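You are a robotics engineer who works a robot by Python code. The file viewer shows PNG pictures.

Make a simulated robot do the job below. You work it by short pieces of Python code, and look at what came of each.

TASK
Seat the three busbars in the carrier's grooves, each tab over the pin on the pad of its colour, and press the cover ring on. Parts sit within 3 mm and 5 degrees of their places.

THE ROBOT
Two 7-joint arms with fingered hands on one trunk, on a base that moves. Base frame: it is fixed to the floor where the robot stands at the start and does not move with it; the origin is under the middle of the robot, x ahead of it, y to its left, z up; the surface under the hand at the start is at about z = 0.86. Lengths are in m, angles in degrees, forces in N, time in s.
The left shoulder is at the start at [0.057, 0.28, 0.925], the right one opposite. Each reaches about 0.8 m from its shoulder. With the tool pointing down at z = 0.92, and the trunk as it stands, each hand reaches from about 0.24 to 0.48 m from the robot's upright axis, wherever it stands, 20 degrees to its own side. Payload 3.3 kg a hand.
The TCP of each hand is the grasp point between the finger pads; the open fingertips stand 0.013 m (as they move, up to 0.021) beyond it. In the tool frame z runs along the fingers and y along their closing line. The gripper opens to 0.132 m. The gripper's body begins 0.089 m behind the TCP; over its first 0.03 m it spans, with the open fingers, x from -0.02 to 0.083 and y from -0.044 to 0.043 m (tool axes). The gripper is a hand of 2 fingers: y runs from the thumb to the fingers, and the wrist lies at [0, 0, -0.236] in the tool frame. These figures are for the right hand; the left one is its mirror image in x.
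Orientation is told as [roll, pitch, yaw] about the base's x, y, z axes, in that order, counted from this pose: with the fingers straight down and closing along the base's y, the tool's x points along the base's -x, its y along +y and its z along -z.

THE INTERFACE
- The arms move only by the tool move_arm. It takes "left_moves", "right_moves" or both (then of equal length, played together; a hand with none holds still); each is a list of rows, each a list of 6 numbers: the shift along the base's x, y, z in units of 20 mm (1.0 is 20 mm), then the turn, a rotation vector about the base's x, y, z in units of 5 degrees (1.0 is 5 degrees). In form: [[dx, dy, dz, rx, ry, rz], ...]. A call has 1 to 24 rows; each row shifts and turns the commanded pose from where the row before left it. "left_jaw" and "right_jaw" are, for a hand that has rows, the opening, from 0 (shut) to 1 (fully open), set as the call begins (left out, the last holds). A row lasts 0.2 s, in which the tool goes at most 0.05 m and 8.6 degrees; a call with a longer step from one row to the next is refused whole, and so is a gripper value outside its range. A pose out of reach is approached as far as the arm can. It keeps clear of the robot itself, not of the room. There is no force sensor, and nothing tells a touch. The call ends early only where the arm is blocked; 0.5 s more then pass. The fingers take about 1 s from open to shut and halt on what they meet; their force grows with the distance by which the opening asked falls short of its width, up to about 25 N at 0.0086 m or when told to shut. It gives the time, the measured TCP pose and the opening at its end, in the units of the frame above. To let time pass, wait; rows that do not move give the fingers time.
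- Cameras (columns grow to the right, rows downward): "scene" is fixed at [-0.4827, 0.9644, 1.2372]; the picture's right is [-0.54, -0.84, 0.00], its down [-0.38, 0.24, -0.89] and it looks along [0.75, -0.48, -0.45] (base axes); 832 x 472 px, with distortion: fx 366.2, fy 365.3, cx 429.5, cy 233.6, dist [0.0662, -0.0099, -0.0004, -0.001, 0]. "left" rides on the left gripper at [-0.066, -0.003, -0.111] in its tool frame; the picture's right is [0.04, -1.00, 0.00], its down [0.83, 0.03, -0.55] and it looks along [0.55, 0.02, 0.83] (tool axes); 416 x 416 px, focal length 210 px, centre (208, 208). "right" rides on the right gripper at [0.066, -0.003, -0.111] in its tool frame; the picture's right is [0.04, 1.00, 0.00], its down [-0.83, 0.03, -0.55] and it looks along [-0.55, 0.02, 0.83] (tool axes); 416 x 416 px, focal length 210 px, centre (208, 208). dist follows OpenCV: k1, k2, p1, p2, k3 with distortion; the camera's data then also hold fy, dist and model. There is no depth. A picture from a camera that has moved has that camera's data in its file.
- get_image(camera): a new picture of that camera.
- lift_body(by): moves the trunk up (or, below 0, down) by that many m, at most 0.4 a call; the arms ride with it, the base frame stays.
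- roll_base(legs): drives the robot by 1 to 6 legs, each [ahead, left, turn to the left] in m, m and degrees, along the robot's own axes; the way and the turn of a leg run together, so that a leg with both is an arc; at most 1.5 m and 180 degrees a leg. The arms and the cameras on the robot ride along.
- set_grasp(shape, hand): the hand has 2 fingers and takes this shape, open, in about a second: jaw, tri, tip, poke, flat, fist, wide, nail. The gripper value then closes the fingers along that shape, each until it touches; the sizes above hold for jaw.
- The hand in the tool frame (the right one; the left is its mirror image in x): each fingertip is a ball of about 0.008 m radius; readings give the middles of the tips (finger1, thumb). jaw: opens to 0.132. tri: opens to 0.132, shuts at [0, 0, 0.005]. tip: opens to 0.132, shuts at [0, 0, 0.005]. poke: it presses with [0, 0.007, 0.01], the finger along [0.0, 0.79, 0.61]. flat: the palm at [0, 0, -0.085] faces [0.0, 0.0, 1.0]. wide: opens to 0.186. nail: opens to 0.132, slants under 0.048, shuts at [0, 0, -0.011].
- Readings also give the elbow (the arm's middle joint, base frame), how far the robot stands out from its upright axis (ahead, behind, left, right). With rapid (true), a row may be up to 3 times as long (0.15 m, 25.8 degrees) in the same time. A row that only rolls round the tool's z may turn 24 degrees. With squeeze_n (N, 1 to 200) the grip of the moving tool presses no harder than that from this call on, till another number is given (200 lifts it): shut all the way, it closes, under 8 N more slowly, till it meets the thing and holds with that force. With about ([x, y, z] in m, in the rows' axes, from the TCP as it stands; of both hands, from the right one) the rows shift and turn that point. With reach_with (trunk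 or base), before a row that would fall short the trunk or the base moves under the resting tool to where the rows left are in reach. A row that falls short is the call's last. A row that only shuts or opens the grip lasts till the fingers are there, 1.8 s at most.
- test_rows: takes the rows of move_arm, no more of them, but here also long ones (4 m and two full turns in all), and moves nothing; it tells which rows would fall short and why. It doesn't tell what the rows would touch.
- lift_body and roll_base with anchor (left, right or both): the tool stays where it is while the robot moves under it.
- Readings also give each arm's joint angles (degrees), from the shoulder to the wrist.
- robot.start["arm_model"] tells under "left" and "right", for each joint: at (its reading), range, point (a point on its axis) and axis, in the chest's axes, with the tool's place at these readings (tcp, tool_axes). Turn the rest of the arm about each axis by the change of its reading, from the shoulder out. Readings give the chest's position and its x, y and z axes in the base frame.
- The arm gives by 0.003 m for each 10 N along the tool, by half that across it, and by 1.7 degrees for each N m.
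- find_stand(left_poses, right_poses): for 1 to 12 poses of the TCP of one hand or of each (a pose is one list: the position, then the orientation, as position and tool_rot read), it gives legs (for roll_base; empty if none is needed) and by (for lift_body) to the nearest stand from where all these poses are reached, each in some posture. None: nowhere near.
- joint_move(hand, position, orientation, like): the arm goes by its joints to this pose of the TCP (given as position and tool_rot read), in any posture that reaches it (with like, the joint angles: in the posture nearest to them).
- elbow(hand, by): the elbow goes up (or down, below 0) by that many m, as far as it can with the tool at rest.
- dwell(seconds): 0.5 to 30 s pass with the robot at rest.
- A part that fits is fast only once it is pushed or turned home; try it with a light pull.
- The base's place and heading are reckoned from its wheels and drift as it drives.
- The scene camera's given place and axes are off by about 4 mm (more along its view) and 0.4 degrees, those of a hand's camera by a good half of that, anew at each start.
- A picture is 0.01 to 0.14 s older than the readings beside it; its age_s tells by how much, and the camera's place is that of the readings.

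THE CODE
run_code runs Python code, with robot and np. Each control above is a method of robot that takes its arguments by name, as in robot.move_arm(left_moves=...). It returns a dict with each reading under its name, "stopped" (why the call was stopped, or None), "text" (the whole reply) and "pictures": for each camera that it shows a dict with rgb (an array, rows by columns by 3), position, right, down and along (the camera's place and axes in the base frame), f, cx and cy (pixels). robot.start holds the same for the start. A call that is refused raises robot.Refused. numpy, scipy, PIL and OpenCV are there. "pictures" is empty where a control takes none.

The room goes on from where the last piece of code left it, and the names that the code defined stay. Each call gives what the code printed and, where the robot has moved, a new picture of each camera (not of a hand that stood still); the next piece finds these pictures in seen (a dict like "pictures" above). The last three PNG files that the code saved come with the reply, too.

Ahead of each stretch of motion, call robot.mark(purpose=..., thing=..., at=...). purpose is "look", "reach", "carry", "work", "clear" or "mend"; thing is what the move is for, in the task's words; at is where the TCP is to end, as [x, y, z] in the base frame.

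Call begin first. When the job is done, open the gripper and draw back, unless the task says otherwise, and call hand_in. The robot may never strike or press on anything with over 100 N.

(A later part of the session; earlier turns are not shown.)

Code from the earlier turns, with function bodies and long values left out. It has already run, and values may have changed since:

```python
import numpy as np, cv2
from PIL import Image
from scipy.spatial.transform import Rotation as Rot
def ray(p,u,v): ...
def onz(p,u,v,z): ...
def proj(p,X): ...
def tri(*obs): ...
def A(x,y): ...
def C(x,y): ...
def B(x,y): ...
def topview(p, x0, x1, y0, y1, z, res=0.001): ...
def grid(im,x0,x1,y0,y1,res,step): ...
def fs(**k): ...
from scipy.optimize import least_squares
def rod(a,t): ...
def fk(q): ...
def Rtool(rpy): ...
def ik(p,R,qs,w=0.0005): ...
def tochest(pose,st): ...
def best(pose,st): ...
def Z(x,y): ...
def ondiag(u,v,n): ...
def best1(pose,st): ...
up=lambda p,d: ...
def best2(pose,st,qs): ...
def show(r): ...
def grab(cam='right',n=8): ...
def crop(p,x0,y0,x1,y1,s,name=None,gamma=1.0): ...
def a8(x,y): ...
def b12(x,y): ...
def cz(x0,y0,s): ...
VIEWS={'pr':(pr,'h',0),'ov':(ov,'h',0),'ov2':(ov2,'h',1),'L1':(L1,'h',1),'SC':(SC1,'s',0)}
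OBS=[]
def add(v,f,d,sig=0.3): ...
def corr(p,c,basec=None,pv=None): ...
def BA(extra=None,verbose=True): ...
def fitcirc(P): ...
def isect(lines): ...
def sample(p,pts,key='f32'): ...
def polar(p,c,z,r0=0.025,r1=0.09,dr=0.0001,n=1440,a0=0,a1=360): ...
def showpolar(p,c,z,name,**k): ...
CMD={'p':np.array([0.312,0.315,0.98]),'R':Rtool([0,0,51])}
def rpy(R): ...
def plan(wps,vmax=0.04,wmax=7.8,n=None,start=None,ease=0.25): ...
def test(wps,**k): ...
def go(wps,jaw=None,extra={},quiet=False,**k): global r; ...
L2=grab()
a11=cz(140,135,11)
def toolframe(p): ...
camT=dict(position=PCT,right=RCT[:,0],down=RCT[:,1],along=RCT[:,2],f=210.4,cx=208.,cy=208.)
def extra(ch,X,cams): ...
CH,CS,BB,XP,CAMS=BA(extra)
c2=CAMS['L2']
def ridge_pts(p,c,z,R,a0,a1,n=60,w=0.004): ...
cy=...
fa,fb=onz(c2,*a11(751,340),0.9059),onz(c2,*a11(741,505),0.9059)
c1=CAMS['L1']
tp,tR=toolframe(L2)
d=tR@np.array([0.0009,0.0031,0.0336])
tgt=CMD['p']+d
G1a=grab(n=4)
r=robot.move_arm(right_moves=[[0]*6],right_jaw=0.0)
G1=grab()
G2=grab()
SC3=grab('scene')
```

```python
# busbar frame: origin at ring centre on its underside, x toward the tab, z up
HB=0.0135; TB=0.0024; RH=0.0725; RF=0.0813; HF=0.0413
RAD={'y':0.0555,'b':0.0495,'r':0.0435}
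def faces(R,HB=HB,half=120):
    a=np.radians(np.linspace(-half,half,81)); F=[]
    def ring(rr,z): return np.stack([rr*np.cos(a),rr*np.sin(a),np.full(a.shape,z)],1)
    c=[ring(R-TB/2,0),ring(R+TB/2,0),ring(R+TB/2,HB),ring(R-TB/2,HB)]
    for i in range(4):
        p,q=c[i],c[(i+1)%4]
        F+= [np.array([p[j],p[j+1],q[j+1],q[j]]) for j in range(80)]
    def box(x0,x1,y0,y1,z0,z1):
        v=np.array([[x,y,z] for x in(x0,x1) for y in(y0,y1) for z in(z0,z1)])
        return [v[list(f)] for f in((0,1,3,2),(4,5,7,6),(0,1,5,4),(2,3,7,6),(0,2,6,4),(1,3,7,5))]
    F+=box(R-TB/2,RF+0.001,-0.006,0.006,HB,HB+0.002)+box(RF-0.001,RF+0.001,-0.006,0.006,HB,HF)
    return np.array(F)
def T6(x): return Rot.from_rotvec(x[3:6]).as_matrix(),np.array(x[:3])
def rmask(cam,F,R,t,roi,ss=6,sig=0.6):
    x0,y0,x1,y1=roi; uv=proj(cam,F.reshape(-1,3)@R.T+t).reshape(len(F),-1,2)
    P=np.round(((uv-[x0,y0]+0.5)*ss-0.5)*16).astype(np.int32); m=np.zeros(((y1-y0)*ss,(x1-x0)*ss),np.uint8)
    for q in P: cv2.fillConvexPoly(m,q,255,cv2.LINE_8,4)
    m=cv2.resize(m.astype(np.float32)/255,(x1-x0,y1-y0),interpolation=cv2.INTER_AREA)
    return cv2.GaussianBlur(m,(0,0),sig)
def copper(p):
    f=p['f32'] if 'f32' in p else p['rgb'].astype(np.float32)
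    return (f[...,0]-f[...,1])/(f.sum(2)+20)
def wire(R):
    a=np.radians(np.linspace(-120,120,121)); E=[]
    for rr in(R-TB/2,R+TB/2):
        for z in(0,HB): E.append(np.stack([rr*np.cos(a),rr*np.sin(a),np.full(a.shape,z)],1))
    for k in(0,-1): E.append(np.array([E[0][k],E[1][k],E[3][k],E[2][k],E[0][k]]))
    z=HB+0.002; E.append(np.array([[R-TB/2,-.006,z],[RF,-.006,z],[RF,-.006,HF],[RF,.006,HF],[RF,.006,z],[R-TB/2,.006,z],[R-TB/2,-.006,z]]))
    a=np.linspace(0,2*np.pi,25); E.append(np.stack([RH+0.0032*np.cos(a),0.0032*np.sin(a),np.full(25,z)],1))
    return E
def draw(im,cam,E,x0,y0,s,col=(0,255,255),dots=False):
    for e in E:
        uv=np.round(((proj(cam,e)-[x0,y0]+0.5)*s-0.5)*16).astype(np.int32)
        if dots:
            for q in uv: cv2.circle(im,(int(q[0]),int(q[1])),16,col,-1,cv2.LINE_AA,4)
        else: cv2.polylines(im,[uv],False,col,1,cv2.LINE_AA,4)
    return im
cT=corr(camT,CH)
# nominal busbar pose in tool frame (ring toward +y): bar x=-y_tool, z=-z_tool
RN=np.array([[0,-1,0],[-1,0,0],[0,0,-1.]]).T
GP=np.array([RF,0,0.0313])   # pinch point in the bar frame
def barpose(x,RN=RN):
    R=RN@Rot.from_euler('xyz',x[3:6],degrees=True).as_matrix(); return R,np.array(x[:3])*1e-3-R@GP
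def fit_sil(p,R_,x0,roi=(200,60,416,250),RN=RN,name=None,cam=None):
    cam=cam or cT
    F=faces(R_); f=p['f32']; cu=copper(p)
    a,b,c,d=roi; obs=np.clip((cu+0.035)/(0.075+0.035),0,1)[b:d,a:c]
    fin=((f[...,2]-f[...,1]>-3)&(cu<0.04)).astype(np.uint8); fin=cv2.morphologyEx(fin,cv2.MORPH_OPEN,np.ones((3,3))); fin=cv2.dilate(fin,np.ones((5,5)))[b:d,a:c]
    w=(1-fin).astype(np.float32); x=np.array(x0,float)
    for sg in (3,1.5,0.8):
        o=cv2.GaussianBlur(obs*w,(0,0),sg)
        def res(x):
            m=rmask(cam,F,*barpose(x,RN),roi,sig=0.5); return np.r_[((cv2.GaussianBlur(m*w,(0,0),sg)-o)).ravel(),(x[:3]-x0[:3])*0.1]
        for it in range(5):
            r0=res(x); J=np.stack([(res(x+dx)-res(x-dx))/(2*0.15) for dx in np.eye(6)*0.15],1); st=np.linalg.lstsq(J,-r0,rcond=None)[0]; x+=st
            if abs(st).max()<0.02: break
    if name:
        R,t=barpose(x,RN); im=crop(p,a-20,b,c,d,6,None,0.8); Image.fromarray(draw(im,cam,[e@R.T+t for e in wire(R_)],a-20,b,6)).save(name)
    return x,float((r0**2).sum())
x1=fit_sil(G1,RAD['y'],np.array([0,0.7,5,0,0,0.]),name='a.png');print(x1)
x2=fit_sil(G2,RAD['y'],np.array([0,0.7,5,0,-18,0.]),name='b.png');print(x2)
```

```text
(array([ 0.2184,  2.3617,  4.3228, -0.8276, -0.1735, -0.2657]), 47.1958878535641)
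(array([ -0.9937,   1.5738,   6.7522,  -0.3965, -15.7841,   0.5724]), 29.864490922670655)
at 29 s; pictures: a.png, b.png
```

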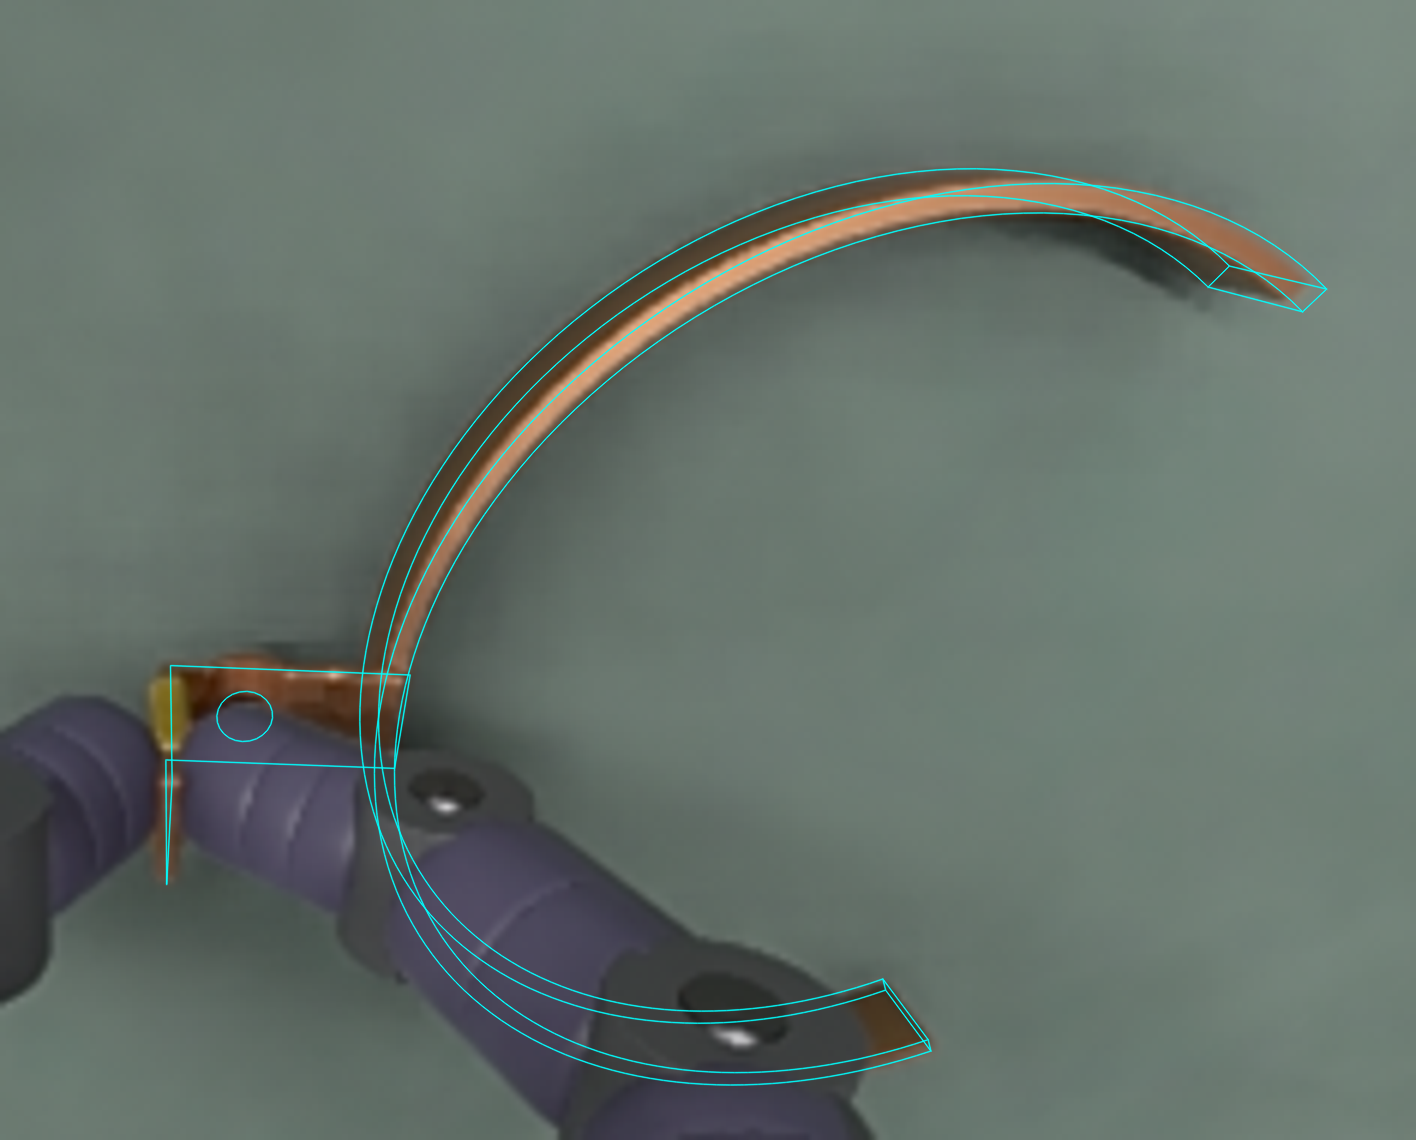

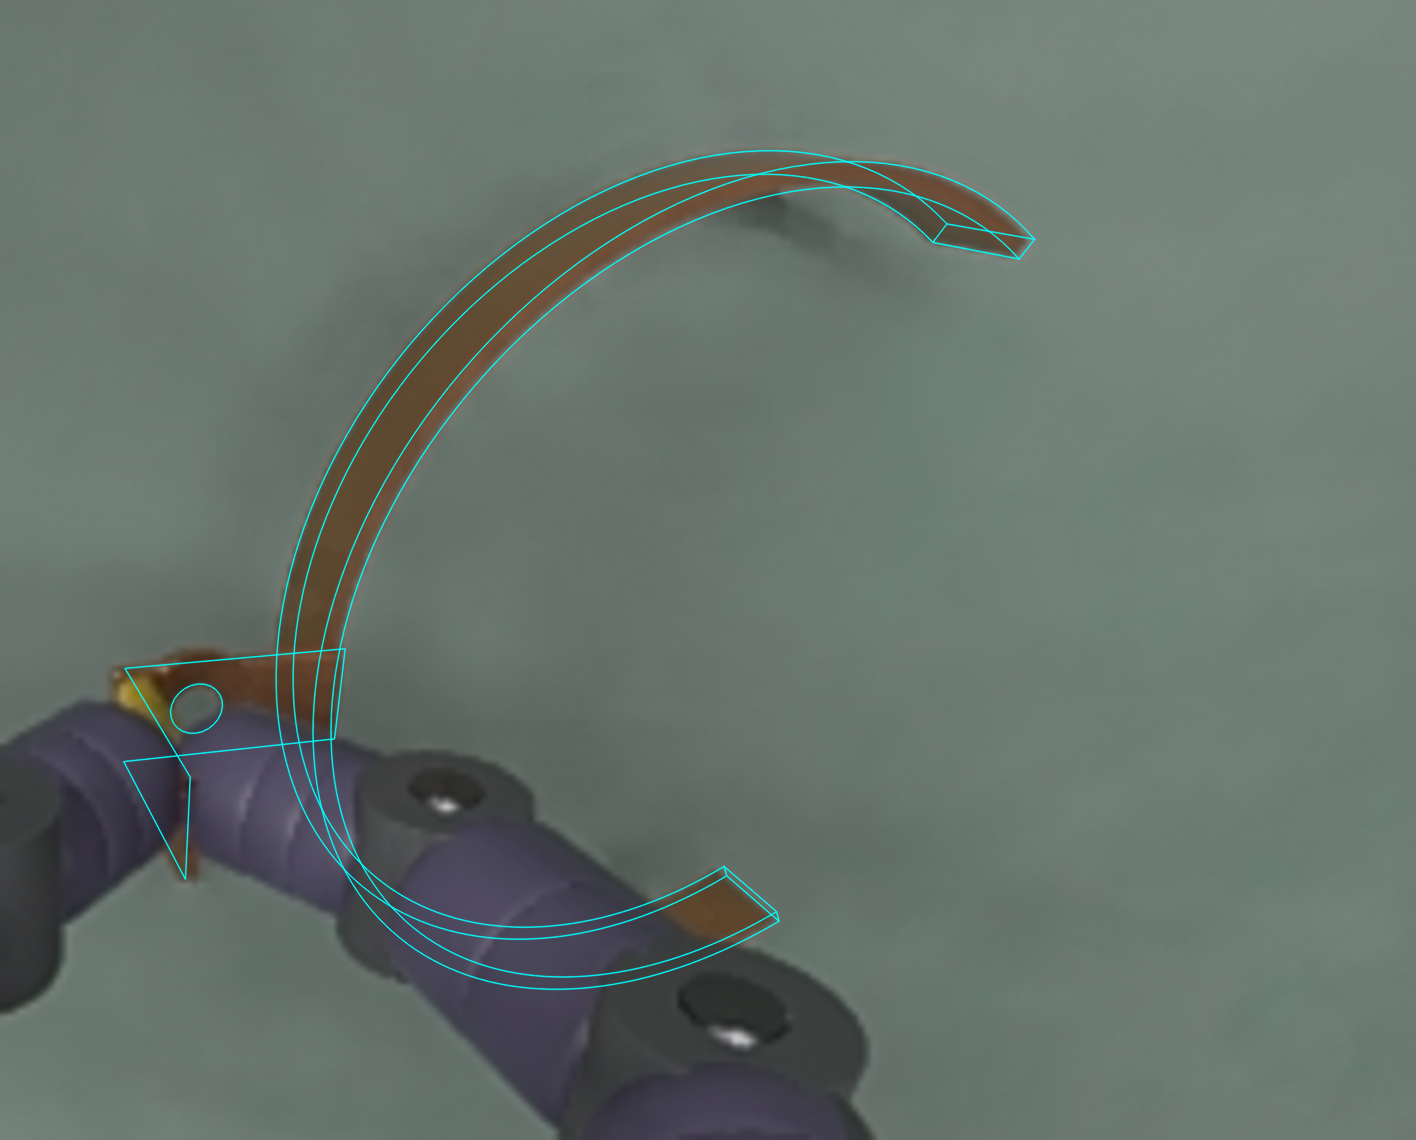

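```python
c1=CAMS['L1']
def ringfit(cam,c0,z,r0=0.0445,r1=0.0605,mask=None,n=360):
    def f(c):
        im,rr,aa=polar(cam,c*1e-3,z,r0,r1,0.0002,n); g=im.mean(2)
        g=cv2.GaussianBlur(g,(1,1),0); g=g-g.mean(0); g/=g.std(0)+3
        ok=np.ones(n,bool) if mask is None else mask(np.degrees(aa))
        g=g[:,ok]; return (g-g.mean(1,keepdims=True)).ravel()
    s=least_squares(f,np.array(c0)*1e3,diff_step=3e-4); return s.x*1e-3,s.cost
for z in (0.882,0.885,0.888):
    print(z,ringfit(c1,[0.327,0.335],z),ringfit(CAMS['ov2'],[0.327,0.335],z),ringfit(CAMS['ov'],[0.327,0.335],z))
print(isect([(XP['o'+k],XP['i'+k]) for k in('B','BY','YR','R')]))
CC=ringfit(c1,[0.327,0.335],0.885)[0]
for k in('pY','pB','pR','iB','iBY','iYR','iR','oB','oBY','oYR','oR'): d=XP[k][:2]-CC; print(k,round(np.linalg.norm(d),4),round(np.degrees(np.arctan2(d[1],d[0]))%360,1))
print('plate centre',np.mean([XP[k] for k in('sFL','sFR','sNL','sNR')],0))
showpolar(c1,CC,0.885,'a.png');
```

```text
0.882 (array([0.3279, 0.3346]), np.float32(2799.8896)) (array([0.3284, 0.3343]), np.float32(4898.034)) (array([0.3281, 0.3352]), np.float32(5012.186))
0.885 (array([0.3272, 0.3336]), np.float32(2586.0645)) (array([0.3269, 0.3342]), np.float32(4813.5913)) (array([0.3275, 0.3341]), np.float32(4971.3545))
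0.888 (array([0.3276, 0.336 ]), np.float32(10636.82)) (array([0.3254, 0.334 ]), np.float32(4768.7573)) (array([0.3268, 0.3329]), np.float32(4963.375))
[0.328  0.3361]
pY 0.0729 204.6
pB 0.0727 229.7
pR 0.073 179.6
iB 0.0602 239.3
iBY 0.0605 217.0
iYR 0.0607 191.6
iR 0.0605 168.6
oB 0.0834 239.5
oBY 0.0838 217.3
oYR 0.0838 191.9
oR 0.0844 169.5
plate centre [0.3274 0.3339 0.8754]
at 29 s; pictures: a.png
```

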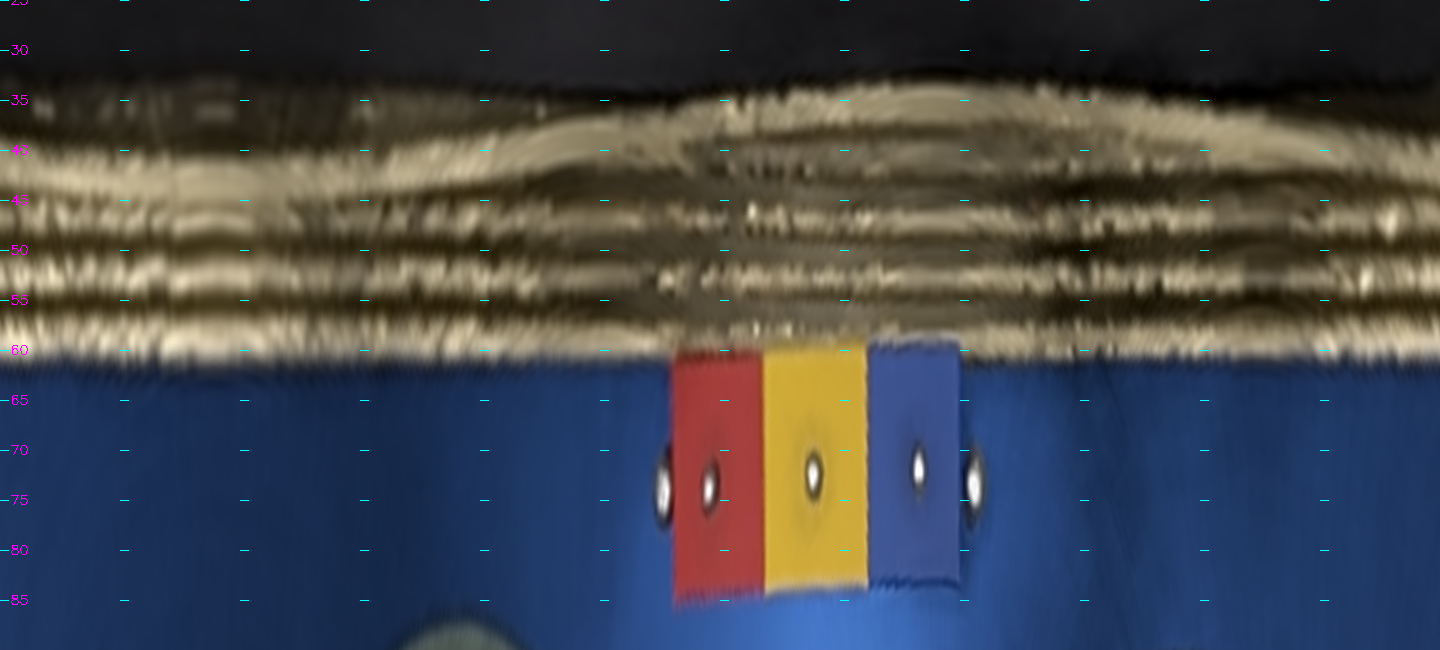

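```python
CC=np.array([0.3272,0.3337]); PHI={'y':204.6,'b':229.7,'r':179.6}; ZS=0.876
def handfor(x,col,h,RN=RN,cc=None,phi=None):
    cc=CC if cc is None else cc; phi=PHI[col] if phi is None else phi
    Rb,tb=barpose(x,RN); Rd=rod([0,0,1],np.radians(phi)); Rh=Rd@Rb.T; ph=np.array([*cc,ZS+h])-Rh@tb
    return [*ph,*rpy(Rh)]
xg=np.array([-0.5,1.6,6.5,0,-18.3,0.3])
H=handfor(xg,'y',0.028); print(np.round(H,4))
W=[[0.375,0.50,0.968,12,0,20],[0.29,0.355,0.962,18.3,0,-45],H]
test(W)
st=(0.0044,0.1384,87.7,1.45)
q=np.array([28,5,7,64,26,-92,-79.])
for w in W+[handfor(xg,'y',0)]:
    q,e=ik(*tochest(w,st),q); pts=fk(q)[2]; print(round(e,4),np.round(q),'wrist(chest)',pts[5],'elbow',pts[3])
```

```text
[  0.2498   0.2988   0.941   18.2998   0.0942 -65.6848]
20 rows; max step 22.278083854140004 mm 7.474191875666464 deg | every row is in reach
right fingertips at the last pose, as now bent (base frame): [[0.258, 0.303, 0.94], [0.246, 0.297, 0.937]]
0.0 [  9.  -2.  12.  96.  36. -95. -71.] wrist(chest) [ 0.3307 -0.3745 -0.2508] elbow [ 0.0912 -0.2785 -0.2828]
0.0 [  2.  41. -64. 124.  27. -94.  83.] wrist(chest) [ 0.1734 -0.2263 -0.2636] elbow [ 0.0402 -0.4531 -0.2355]
0.0 [  10.   35.  -81.  120.   21. -102.  123.] wrist(chest) [ 0.1366 -0.1726 -0.2847] elbow [ 0.0661 -0.4275 -0.2485]
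0.0 [ 10.  34. -85. 114.  29. -97. 118.] wrist(chest) [ 0.1366 -0.1726 -0.3126] elbow [ 0.067  -0.4199 -0.2526]
at 29 s; pictures: scene
```

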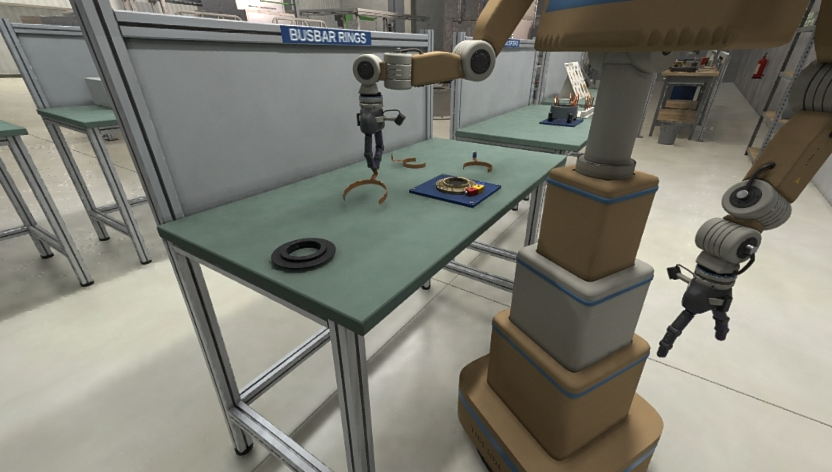

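```python
go(W,n=24); print(r['right_fingertips'])
H1=grab(); SC4=grab('scene')
crop(H1,150,40,416,270,5,'a.png',0.8); crop(SC4,410,135,510,210,13,'b.png');
```

```text
t 34.3 stopped None ["right joints allow a turn about the tool's z of: [60.0, -310.0]"] 
 pos [0.2495, 0.298, 0.9413] rot [18.4, 0.2, -65.7] err mm [-0.3 -0.8  0.3] w 0.0008 q [23.3, 34.2, -102.3, 119.4, 46.9, -103.9, 113.9] chest [0.0041, 0.137, 1.451]
[[0.0001, 0.0079, 0.0031], [0.0, -0.0052, 0.0027]]
at 34 s; pictures: scene, right, a.png, b.png
```

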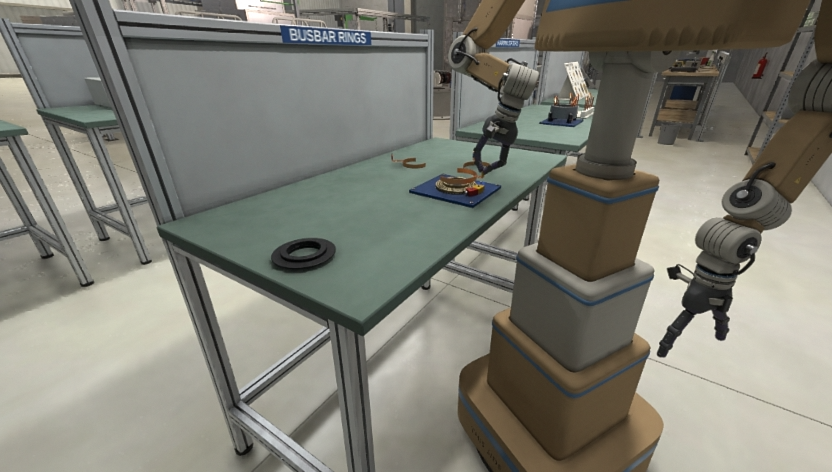

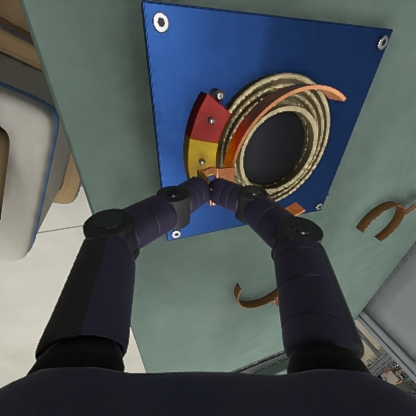

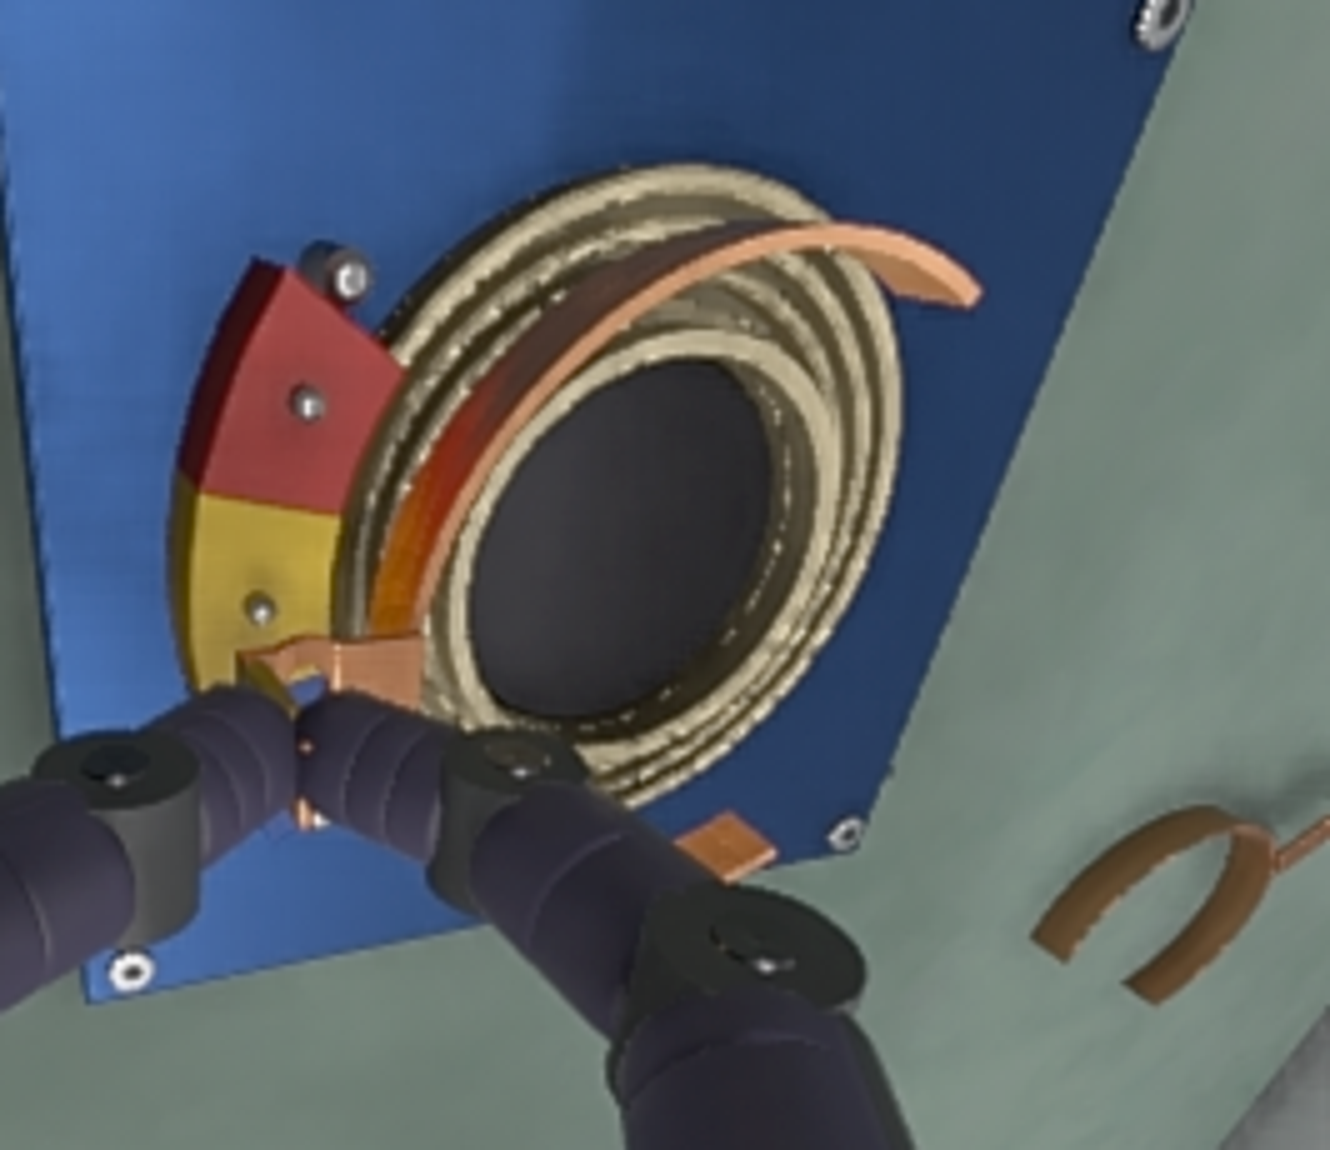

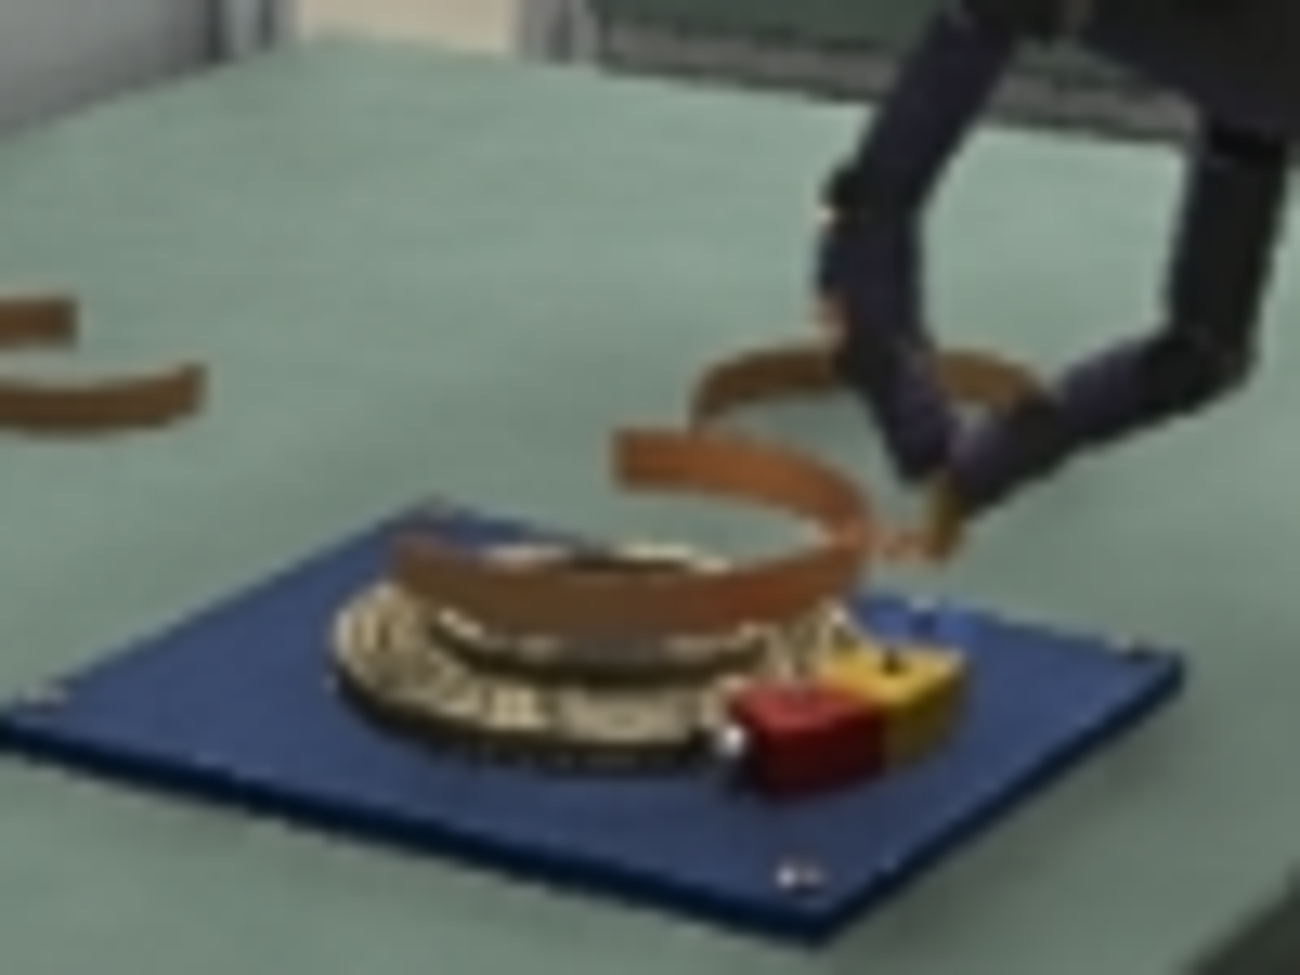

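```python
def tiles(p,pts,half=12,s=16,name='a.png',cols=4,gamma=0.8):
    T=[];O={}
    pad=np.pad(p['rgb'],((half,half),(half,half),(0,0)))
    for k,uv in pts.items():
        x,y=int(round(uv[0])),int(round(uv[1]))
        if not(0<=x<p['rgb'].shape[1] and 0<=y<p['rgb'].shape[0]): continue
        t=pad[y:y+2*half,x:x+2*half]; t=(255*(t/255.)**gamma).astype(np.uint8); t=np.array(Image.fromarray(t).resize((2*half*s,)*2,Image.BICUBIC))
        cx_,cy_=(uv[0]-(x-half)+.5)*s,(uv[1]-(y-half)+.5)*s
        cv2.drawMarker(t,(int(round(cx_)),int(round(cy_))),(0,255,0),cv2.MARKER_CROSS,14,1); cv2.putText(t,k,(4,16),0,0.6,(255,0,255),2); t[:1]=255;t[:,:1]=255
        i=len(T); O[k]=cz(x-half-(i%cols)*2*half,y-half-(i//cols)*2*half,s); T.append(t)
    while len(T)%cols: T.append(np.zeros_like(T[0]))
    Image.fromarray(np.vstack([np.hstack(T[i:i+cols]) for i in range(0,len(T),cols)])).save(name); return O
h1=corr(H1,CH)
TO=tiles(H1,{k:proj(h1,XP[k])[0] for k in('sNL','sFL','sFR','sNR','pR','pY','oR','iR','oYR','iYR','cNL','dR')},s=14)
Rb,tb=barpose(xg)
im=crop(H1,180,70,360,230,8,None,0.8); Image.fromarray(im).save('c.png'); Image.fromarray(draw(im,cT,[e@Rb.T+tb for e in wire(RAD['y'])],180,70,8)).save('b.png')
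```

```text
at 34 s; pictures: a.png, c.png, b.png
```

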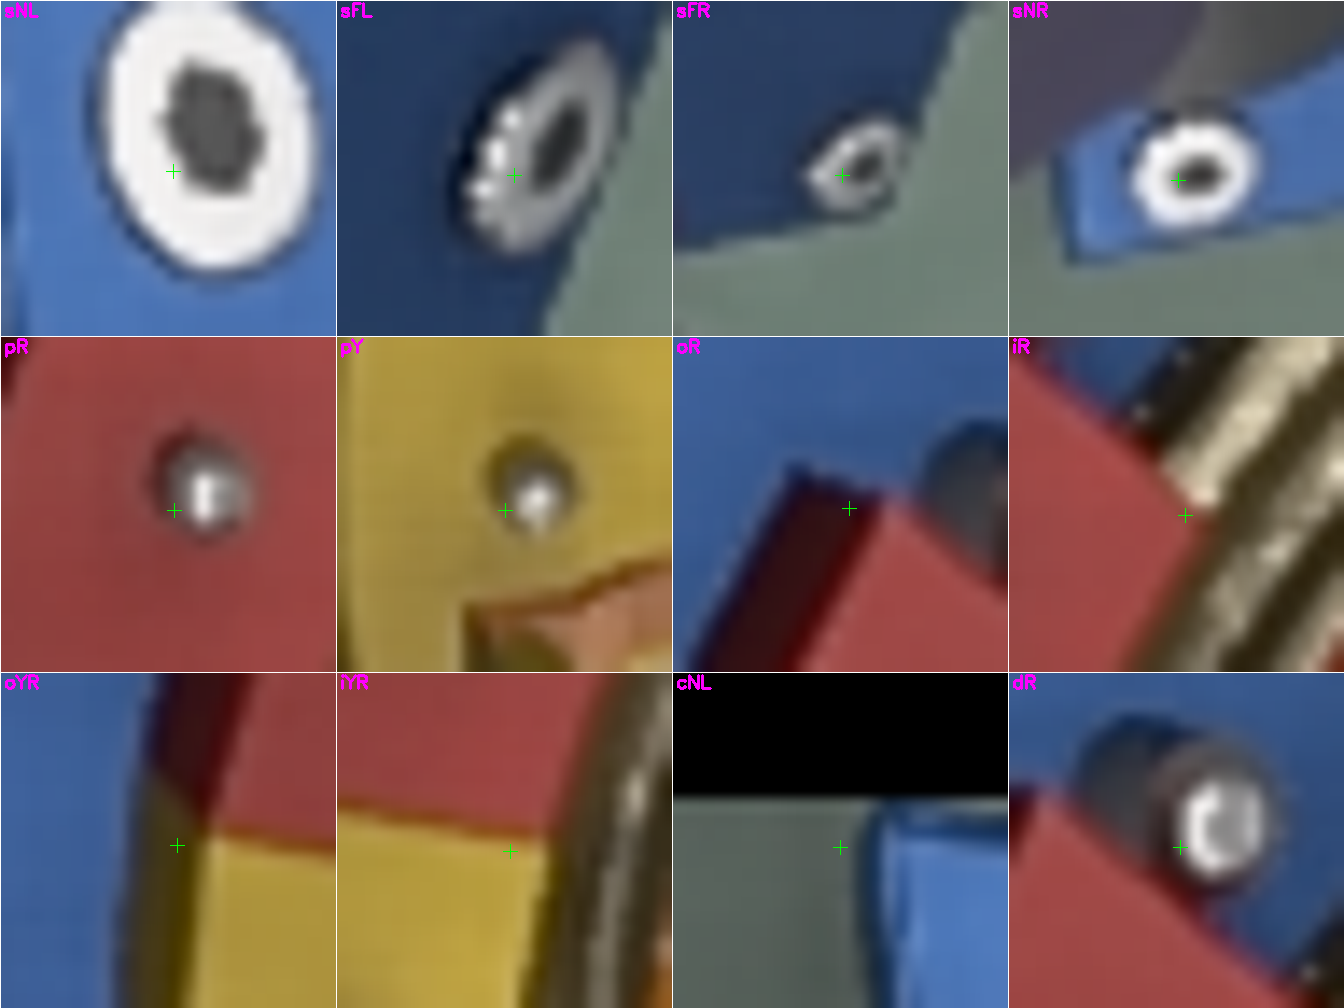

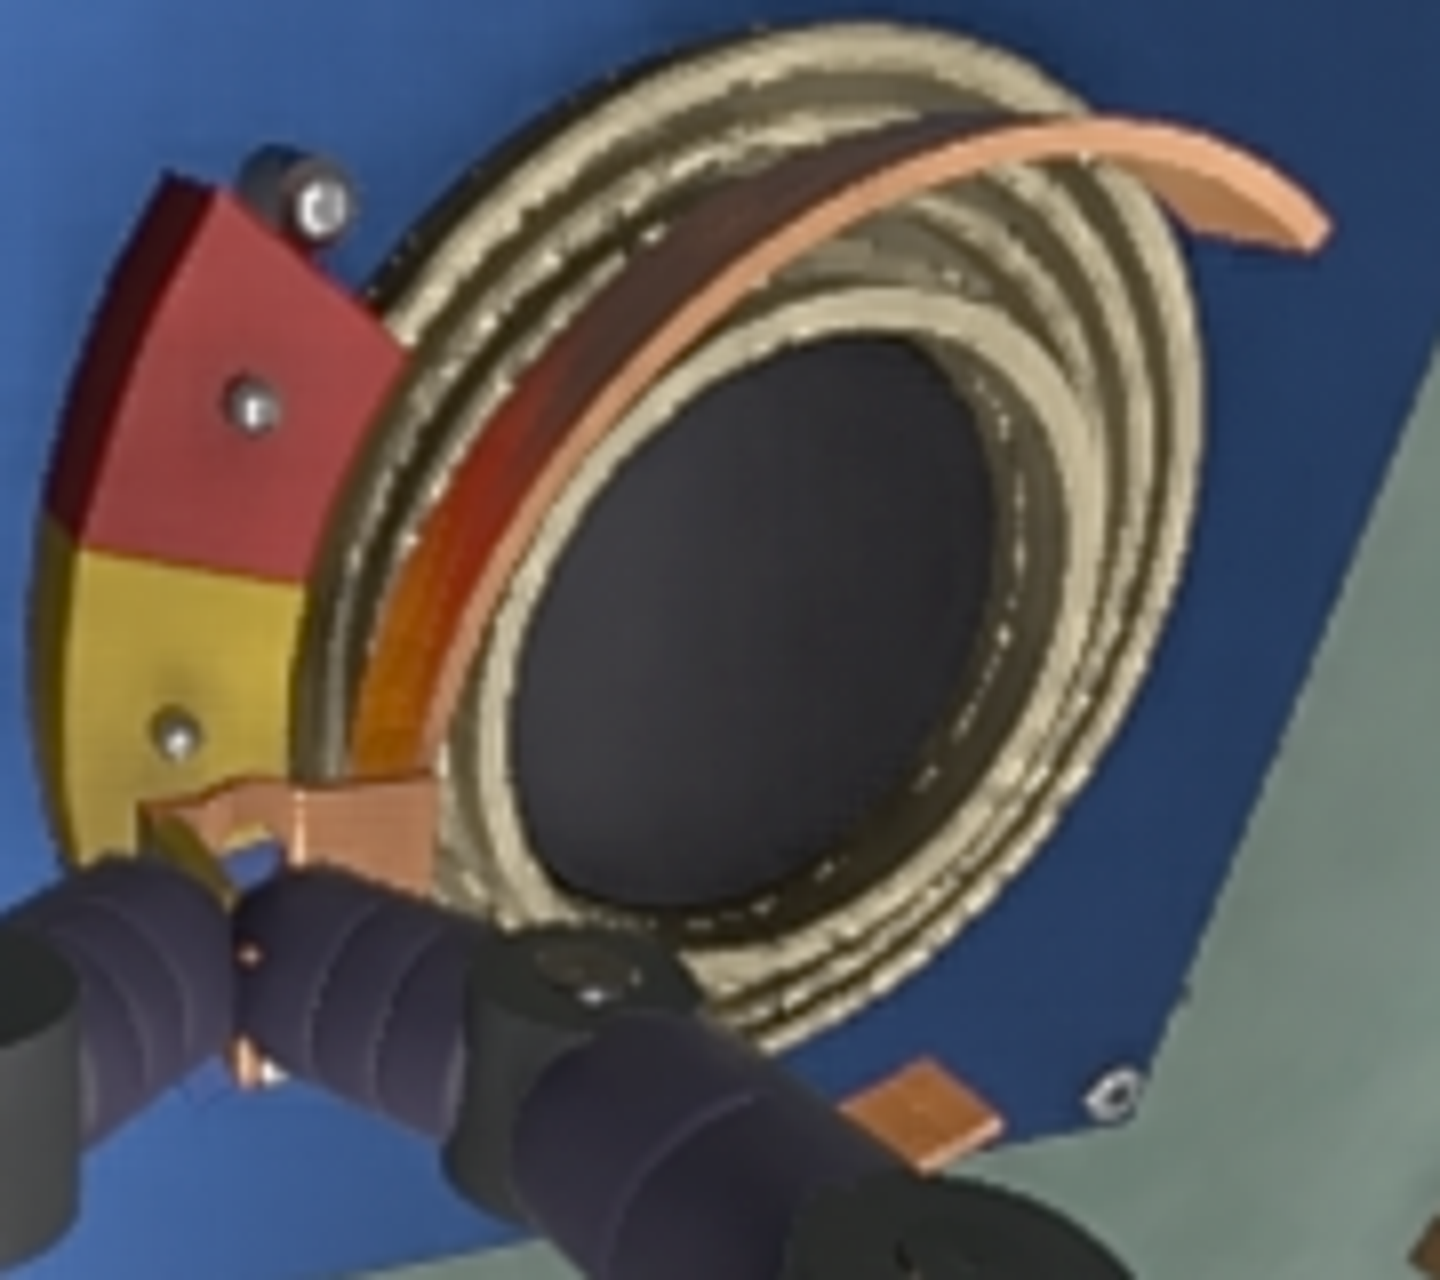

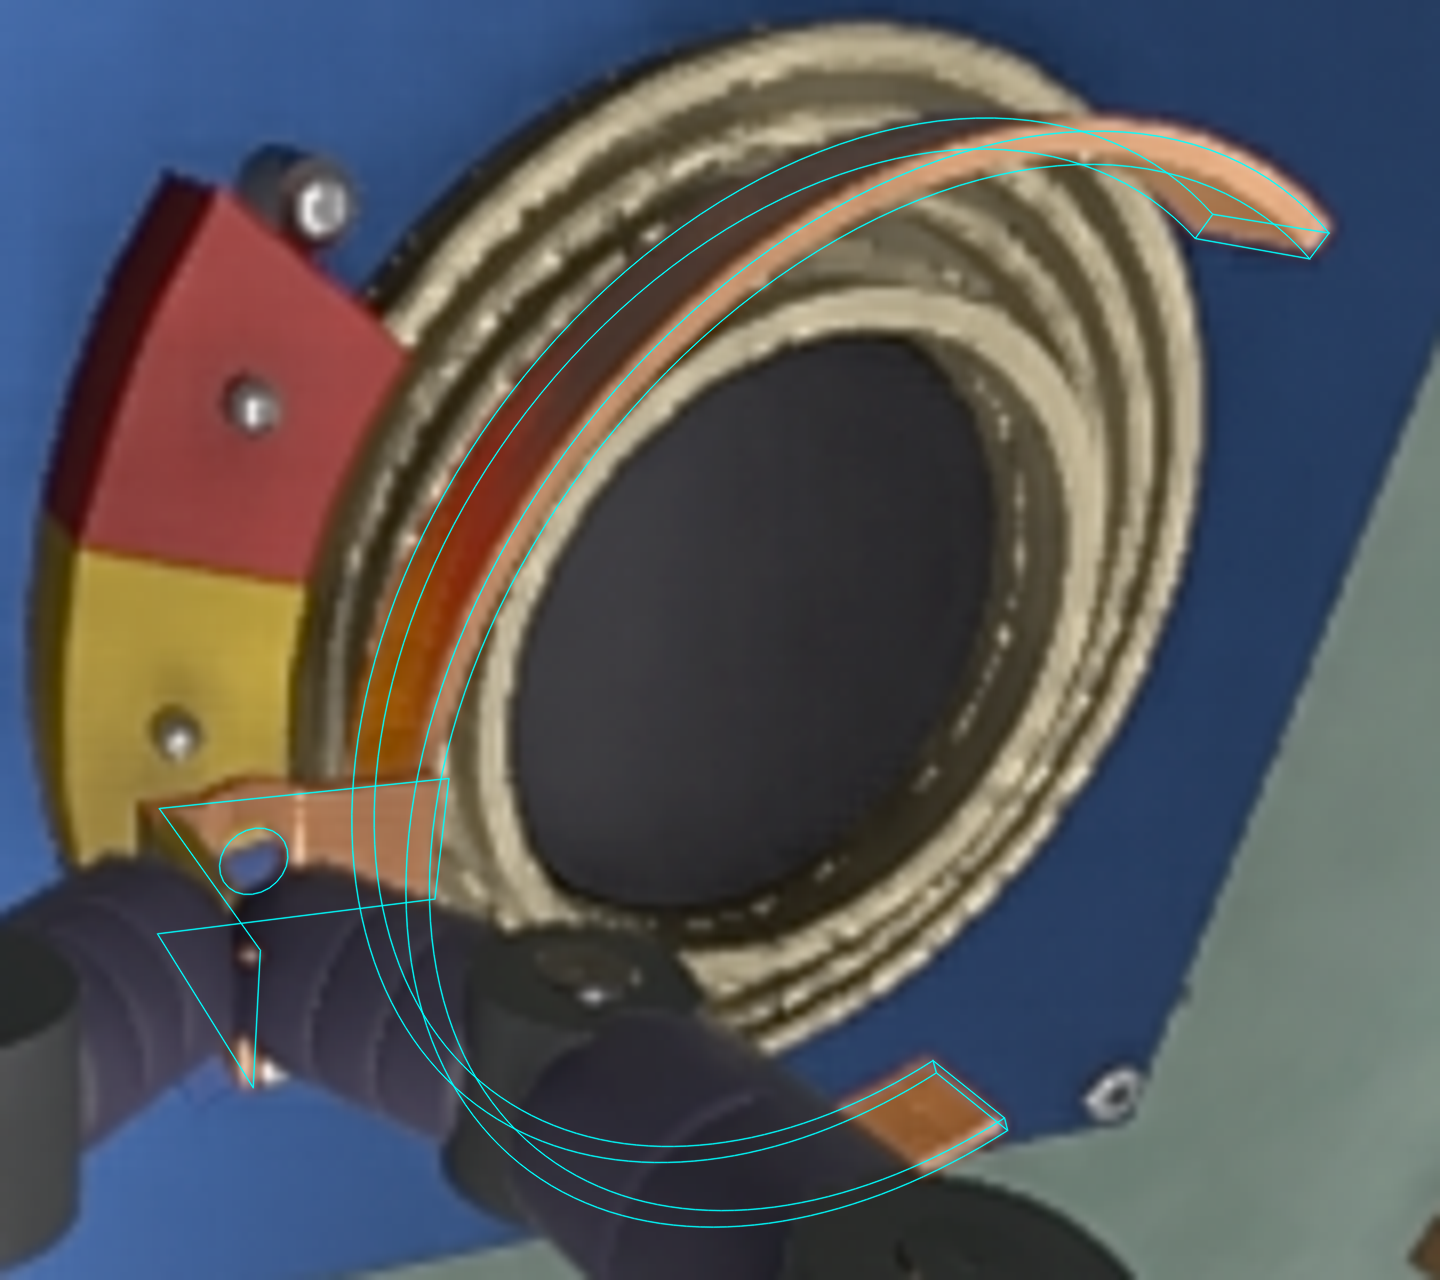

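```python
import re
src_ba=None
VIEWS['H1']=(H1,'h',1)
for k,xy in dict(sNL=(212,128),sFL=(559,148),sFR=(864,168),sNR=(1199,175),pR=(207,497),pY=(535,494),oR=(892,494),iR=(1219,514),oYR=(208,835),iYR=(550,838)).items():
    OBS.append(('H1',k,TO[k](*xy),0.3))
def BA(extra=None,verbose=True,pvs=(0.0008,0.15)):
    names=sorted({o[1] for o in OBS}); vn=list(VIEWS)
    X0=np.array([XP[n] if n in XP else tri(*[(VIEWS[v][0],*uv) for v,k,uv,s in OBS if k==n])[0] for n in names]); nb=max(v[2] for v in VIEWS.values())+1
    ix={n:i for i,n in enumerate(names)}; by={v:([ix[k] for vv,k,uv,s in OBS if vv==v],np.array([uv for vv,k,uv,s in OBS if vv==v]),np.array([s for vv,k,uv,s in OBS if vv==v])) for v in vn}
    def unpack(x):
        ch,cs=x[:6],x[6:12]; bb=x[12:12+3*nb].reshape(-1,3); k=12+3*nb; pv=x[k:k+6*len(vn)].reshape(-1,6); X=x[k+6*len(vn):].reshape(-1,3)
        cams={v:corr(VIEWS[v][0],ch if VIEWS[v][1]=='h' else cs,bb[VIEWS[v][2]],pv[i] if VIEWS[v][1]=='h' else None) for i,v in enumerate(vn)}
        return ch,cs,bb,pv,X,cams
    def f(x):
        ch,cs,bb,pv,X,cams=unpack(x)
        r=[((proj(cams[v],X[i])-uv)/s[:,None]).ravel() for v,(i,uv,s) in by.items()]
        r+=[ch[:3]/0.0025,ch[3:]/np.radians(0.3),cs[:3]/0.004,cs[3:]/np.radians(0.5),(pv[:,:3]/pvs[0]).ravel(),(pv[:,3:]/np.radians(pvs[1])).ravel()]
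        for i in range(nb): r.append(bb[i]/([1e-6]*3 if i==1 else [0.01,0.01,0.02]))
        r.append(((X-X0)/0.05).ravel())
        for grp in (['sNR','sNL','sFR','sFL'],['cNL','cFR','cFL'],['oB','oBY','oYR','oR','iB','iBY','iYR','iR'],['pB','pY','pR'],['dB','dR']):
            z=np.array([X[ix[k]][2] for k in grp]); r.append((z-z.mean())/0.0001)
        if extra: r.append(extra(ch,X,cams))
        return np.concatenate(r)
    x0=np.r_[np.zeros(12+3*nb+6*len(vn)),X0.ravel()]
    s=least_squares(f,x0,x_scale=1e-3,loss='soft_l1',f_scale=2)
    ch,cs,bb,pv,X,cams=unpack(s.x)
    if verbose:
        sd=np.sqrt(np.diag(np.linalg.inv(s.jac.T@s.jac)))
        print('hand',ch[:3]*1e3,np.degrees(ch[3:]),'sd',sd[:3]*1e3,np.degrees(sd[3:6]));print('scene',cs[:3]*1e3,np.degrees(cs[3:]))
        for j,(v,(i,uv,s_)) in enumerate(by.items()): print(v,np.round(np.linalg.norm(proj(cams[v],X[i])-uv,axis=1),1),np.round(pv[j,:3]*1e3,1),np.round(np.degrees(pv[j,3:]),2))
    return ch,cs,bb,dict(zip(names,X)),cams
CH,CS,BB,XP,CAMS=BA(extra)
for k in('pY','pB','pR','oYR','sNL','cNL','y1b','y1t','yF'):print(k,XP[k])
print('plate centre',np.mean([XP[k] for k in('sFL','sFR','sNL','sNR')],0))
mk=lambda a:((a>330)|(a<90))
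for z in (0.883,0.885,0.887): print(z,ringfit(CAMS['L1'],CC+[0,0.0],z))
Image.fromarray(np.vstack([showpolar(CAMS['H1'],CC,0.885,None,r0=0.03,r1=0.07),showpolar(CAMS['L1'],CC,0.885,None,r0=0.03,r1=0.07)])).save('a.png')
```

```text
hand [2.3509 1.8497 1.4152] [-0.3744  0.1802  0.0949] sd [0.419  0.489  1.3453] [0.1165 0.1355 0.146 ]
scene [ 2.44   -1.3824 -3.1839] [-0.0152  0.6323  0.0353]
pr [0.1 0.1] [ 0.2 -0.   0.1] [ 0.01 -0.03 -0.02]
ov [0.3 0.3 0.2 0.4 0.3 0.3 0.5 0.3 0.2 0.2 0.  0.3 0.4 0.6 0. ] [-0.1  0.1 -0.1] [0.   0.04 0.  ]
ov2 [0.2 0.3 0.2 0.3 0.2 0.6 0.2 0.1 0.  0.2 0.1 0.4 0.2 0.2 0.3 0.6 0.7 0.4] [-0.1  0.3  0.1] [ 0.13 -0.01  0.03]
L1 [0.1 0.3 0.1 0.3 0.1 0.  0.1 0.1 0.1 0.2 0.  0.1 0.2 0.2 0.1 0.3 0.  0.4 0.  0.1 0.2 0.2 0.3] [ 0.9  0.3 -0.1] [-0.04 -0.03 -0.05]
SC [0.4 0.  0.5 0.5 0.1 0.3 0.6 0.5 0.1 0.3 0.7 0.2 0.2 0.2 0.4 0.3] [-0. -0.  0.] [ 0. -0. -0.]
L2 [0.  0.  0.  0.1 0.1 0. ] [-0.4 -0.1  0.7] [ 0.04  0.04 -0.01]
H1 [0.1 0.1 0.1 0.1 0.1 0.1 0.1 0.2 0.1 0.2] [-0.3 -0.5 -0.7] [-0.05 -0.   -0.02]
pY [0.2616 0.3039 0.8935]
pB [0.2809 0.2788 0.8935]
pR [0.2549 0.3344 0.8936]
oYR [0.2459 0.3167 0.8903]
sNL [0.2061 0.3715 0.8755]
cNL [0.1938 0.3759 0.8722]
y1b [0.3617 0.6713 0.8646]
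y1t [0.3616 0.6717 0.8779]
yF [0.4003 0.5584 0.9059]
plate centre [0.3279 0.3346 0.8755]
0.883 (array([0.3283, 0.3349]), np.float32(2657.1086))
0.885 (array([0.3277, 0.3342]), np.float32(2570.9165))
0.887 (array([0.3272, 0.3335]), np.float32(2606.5215))
at 34 s; pictures: a.png
```

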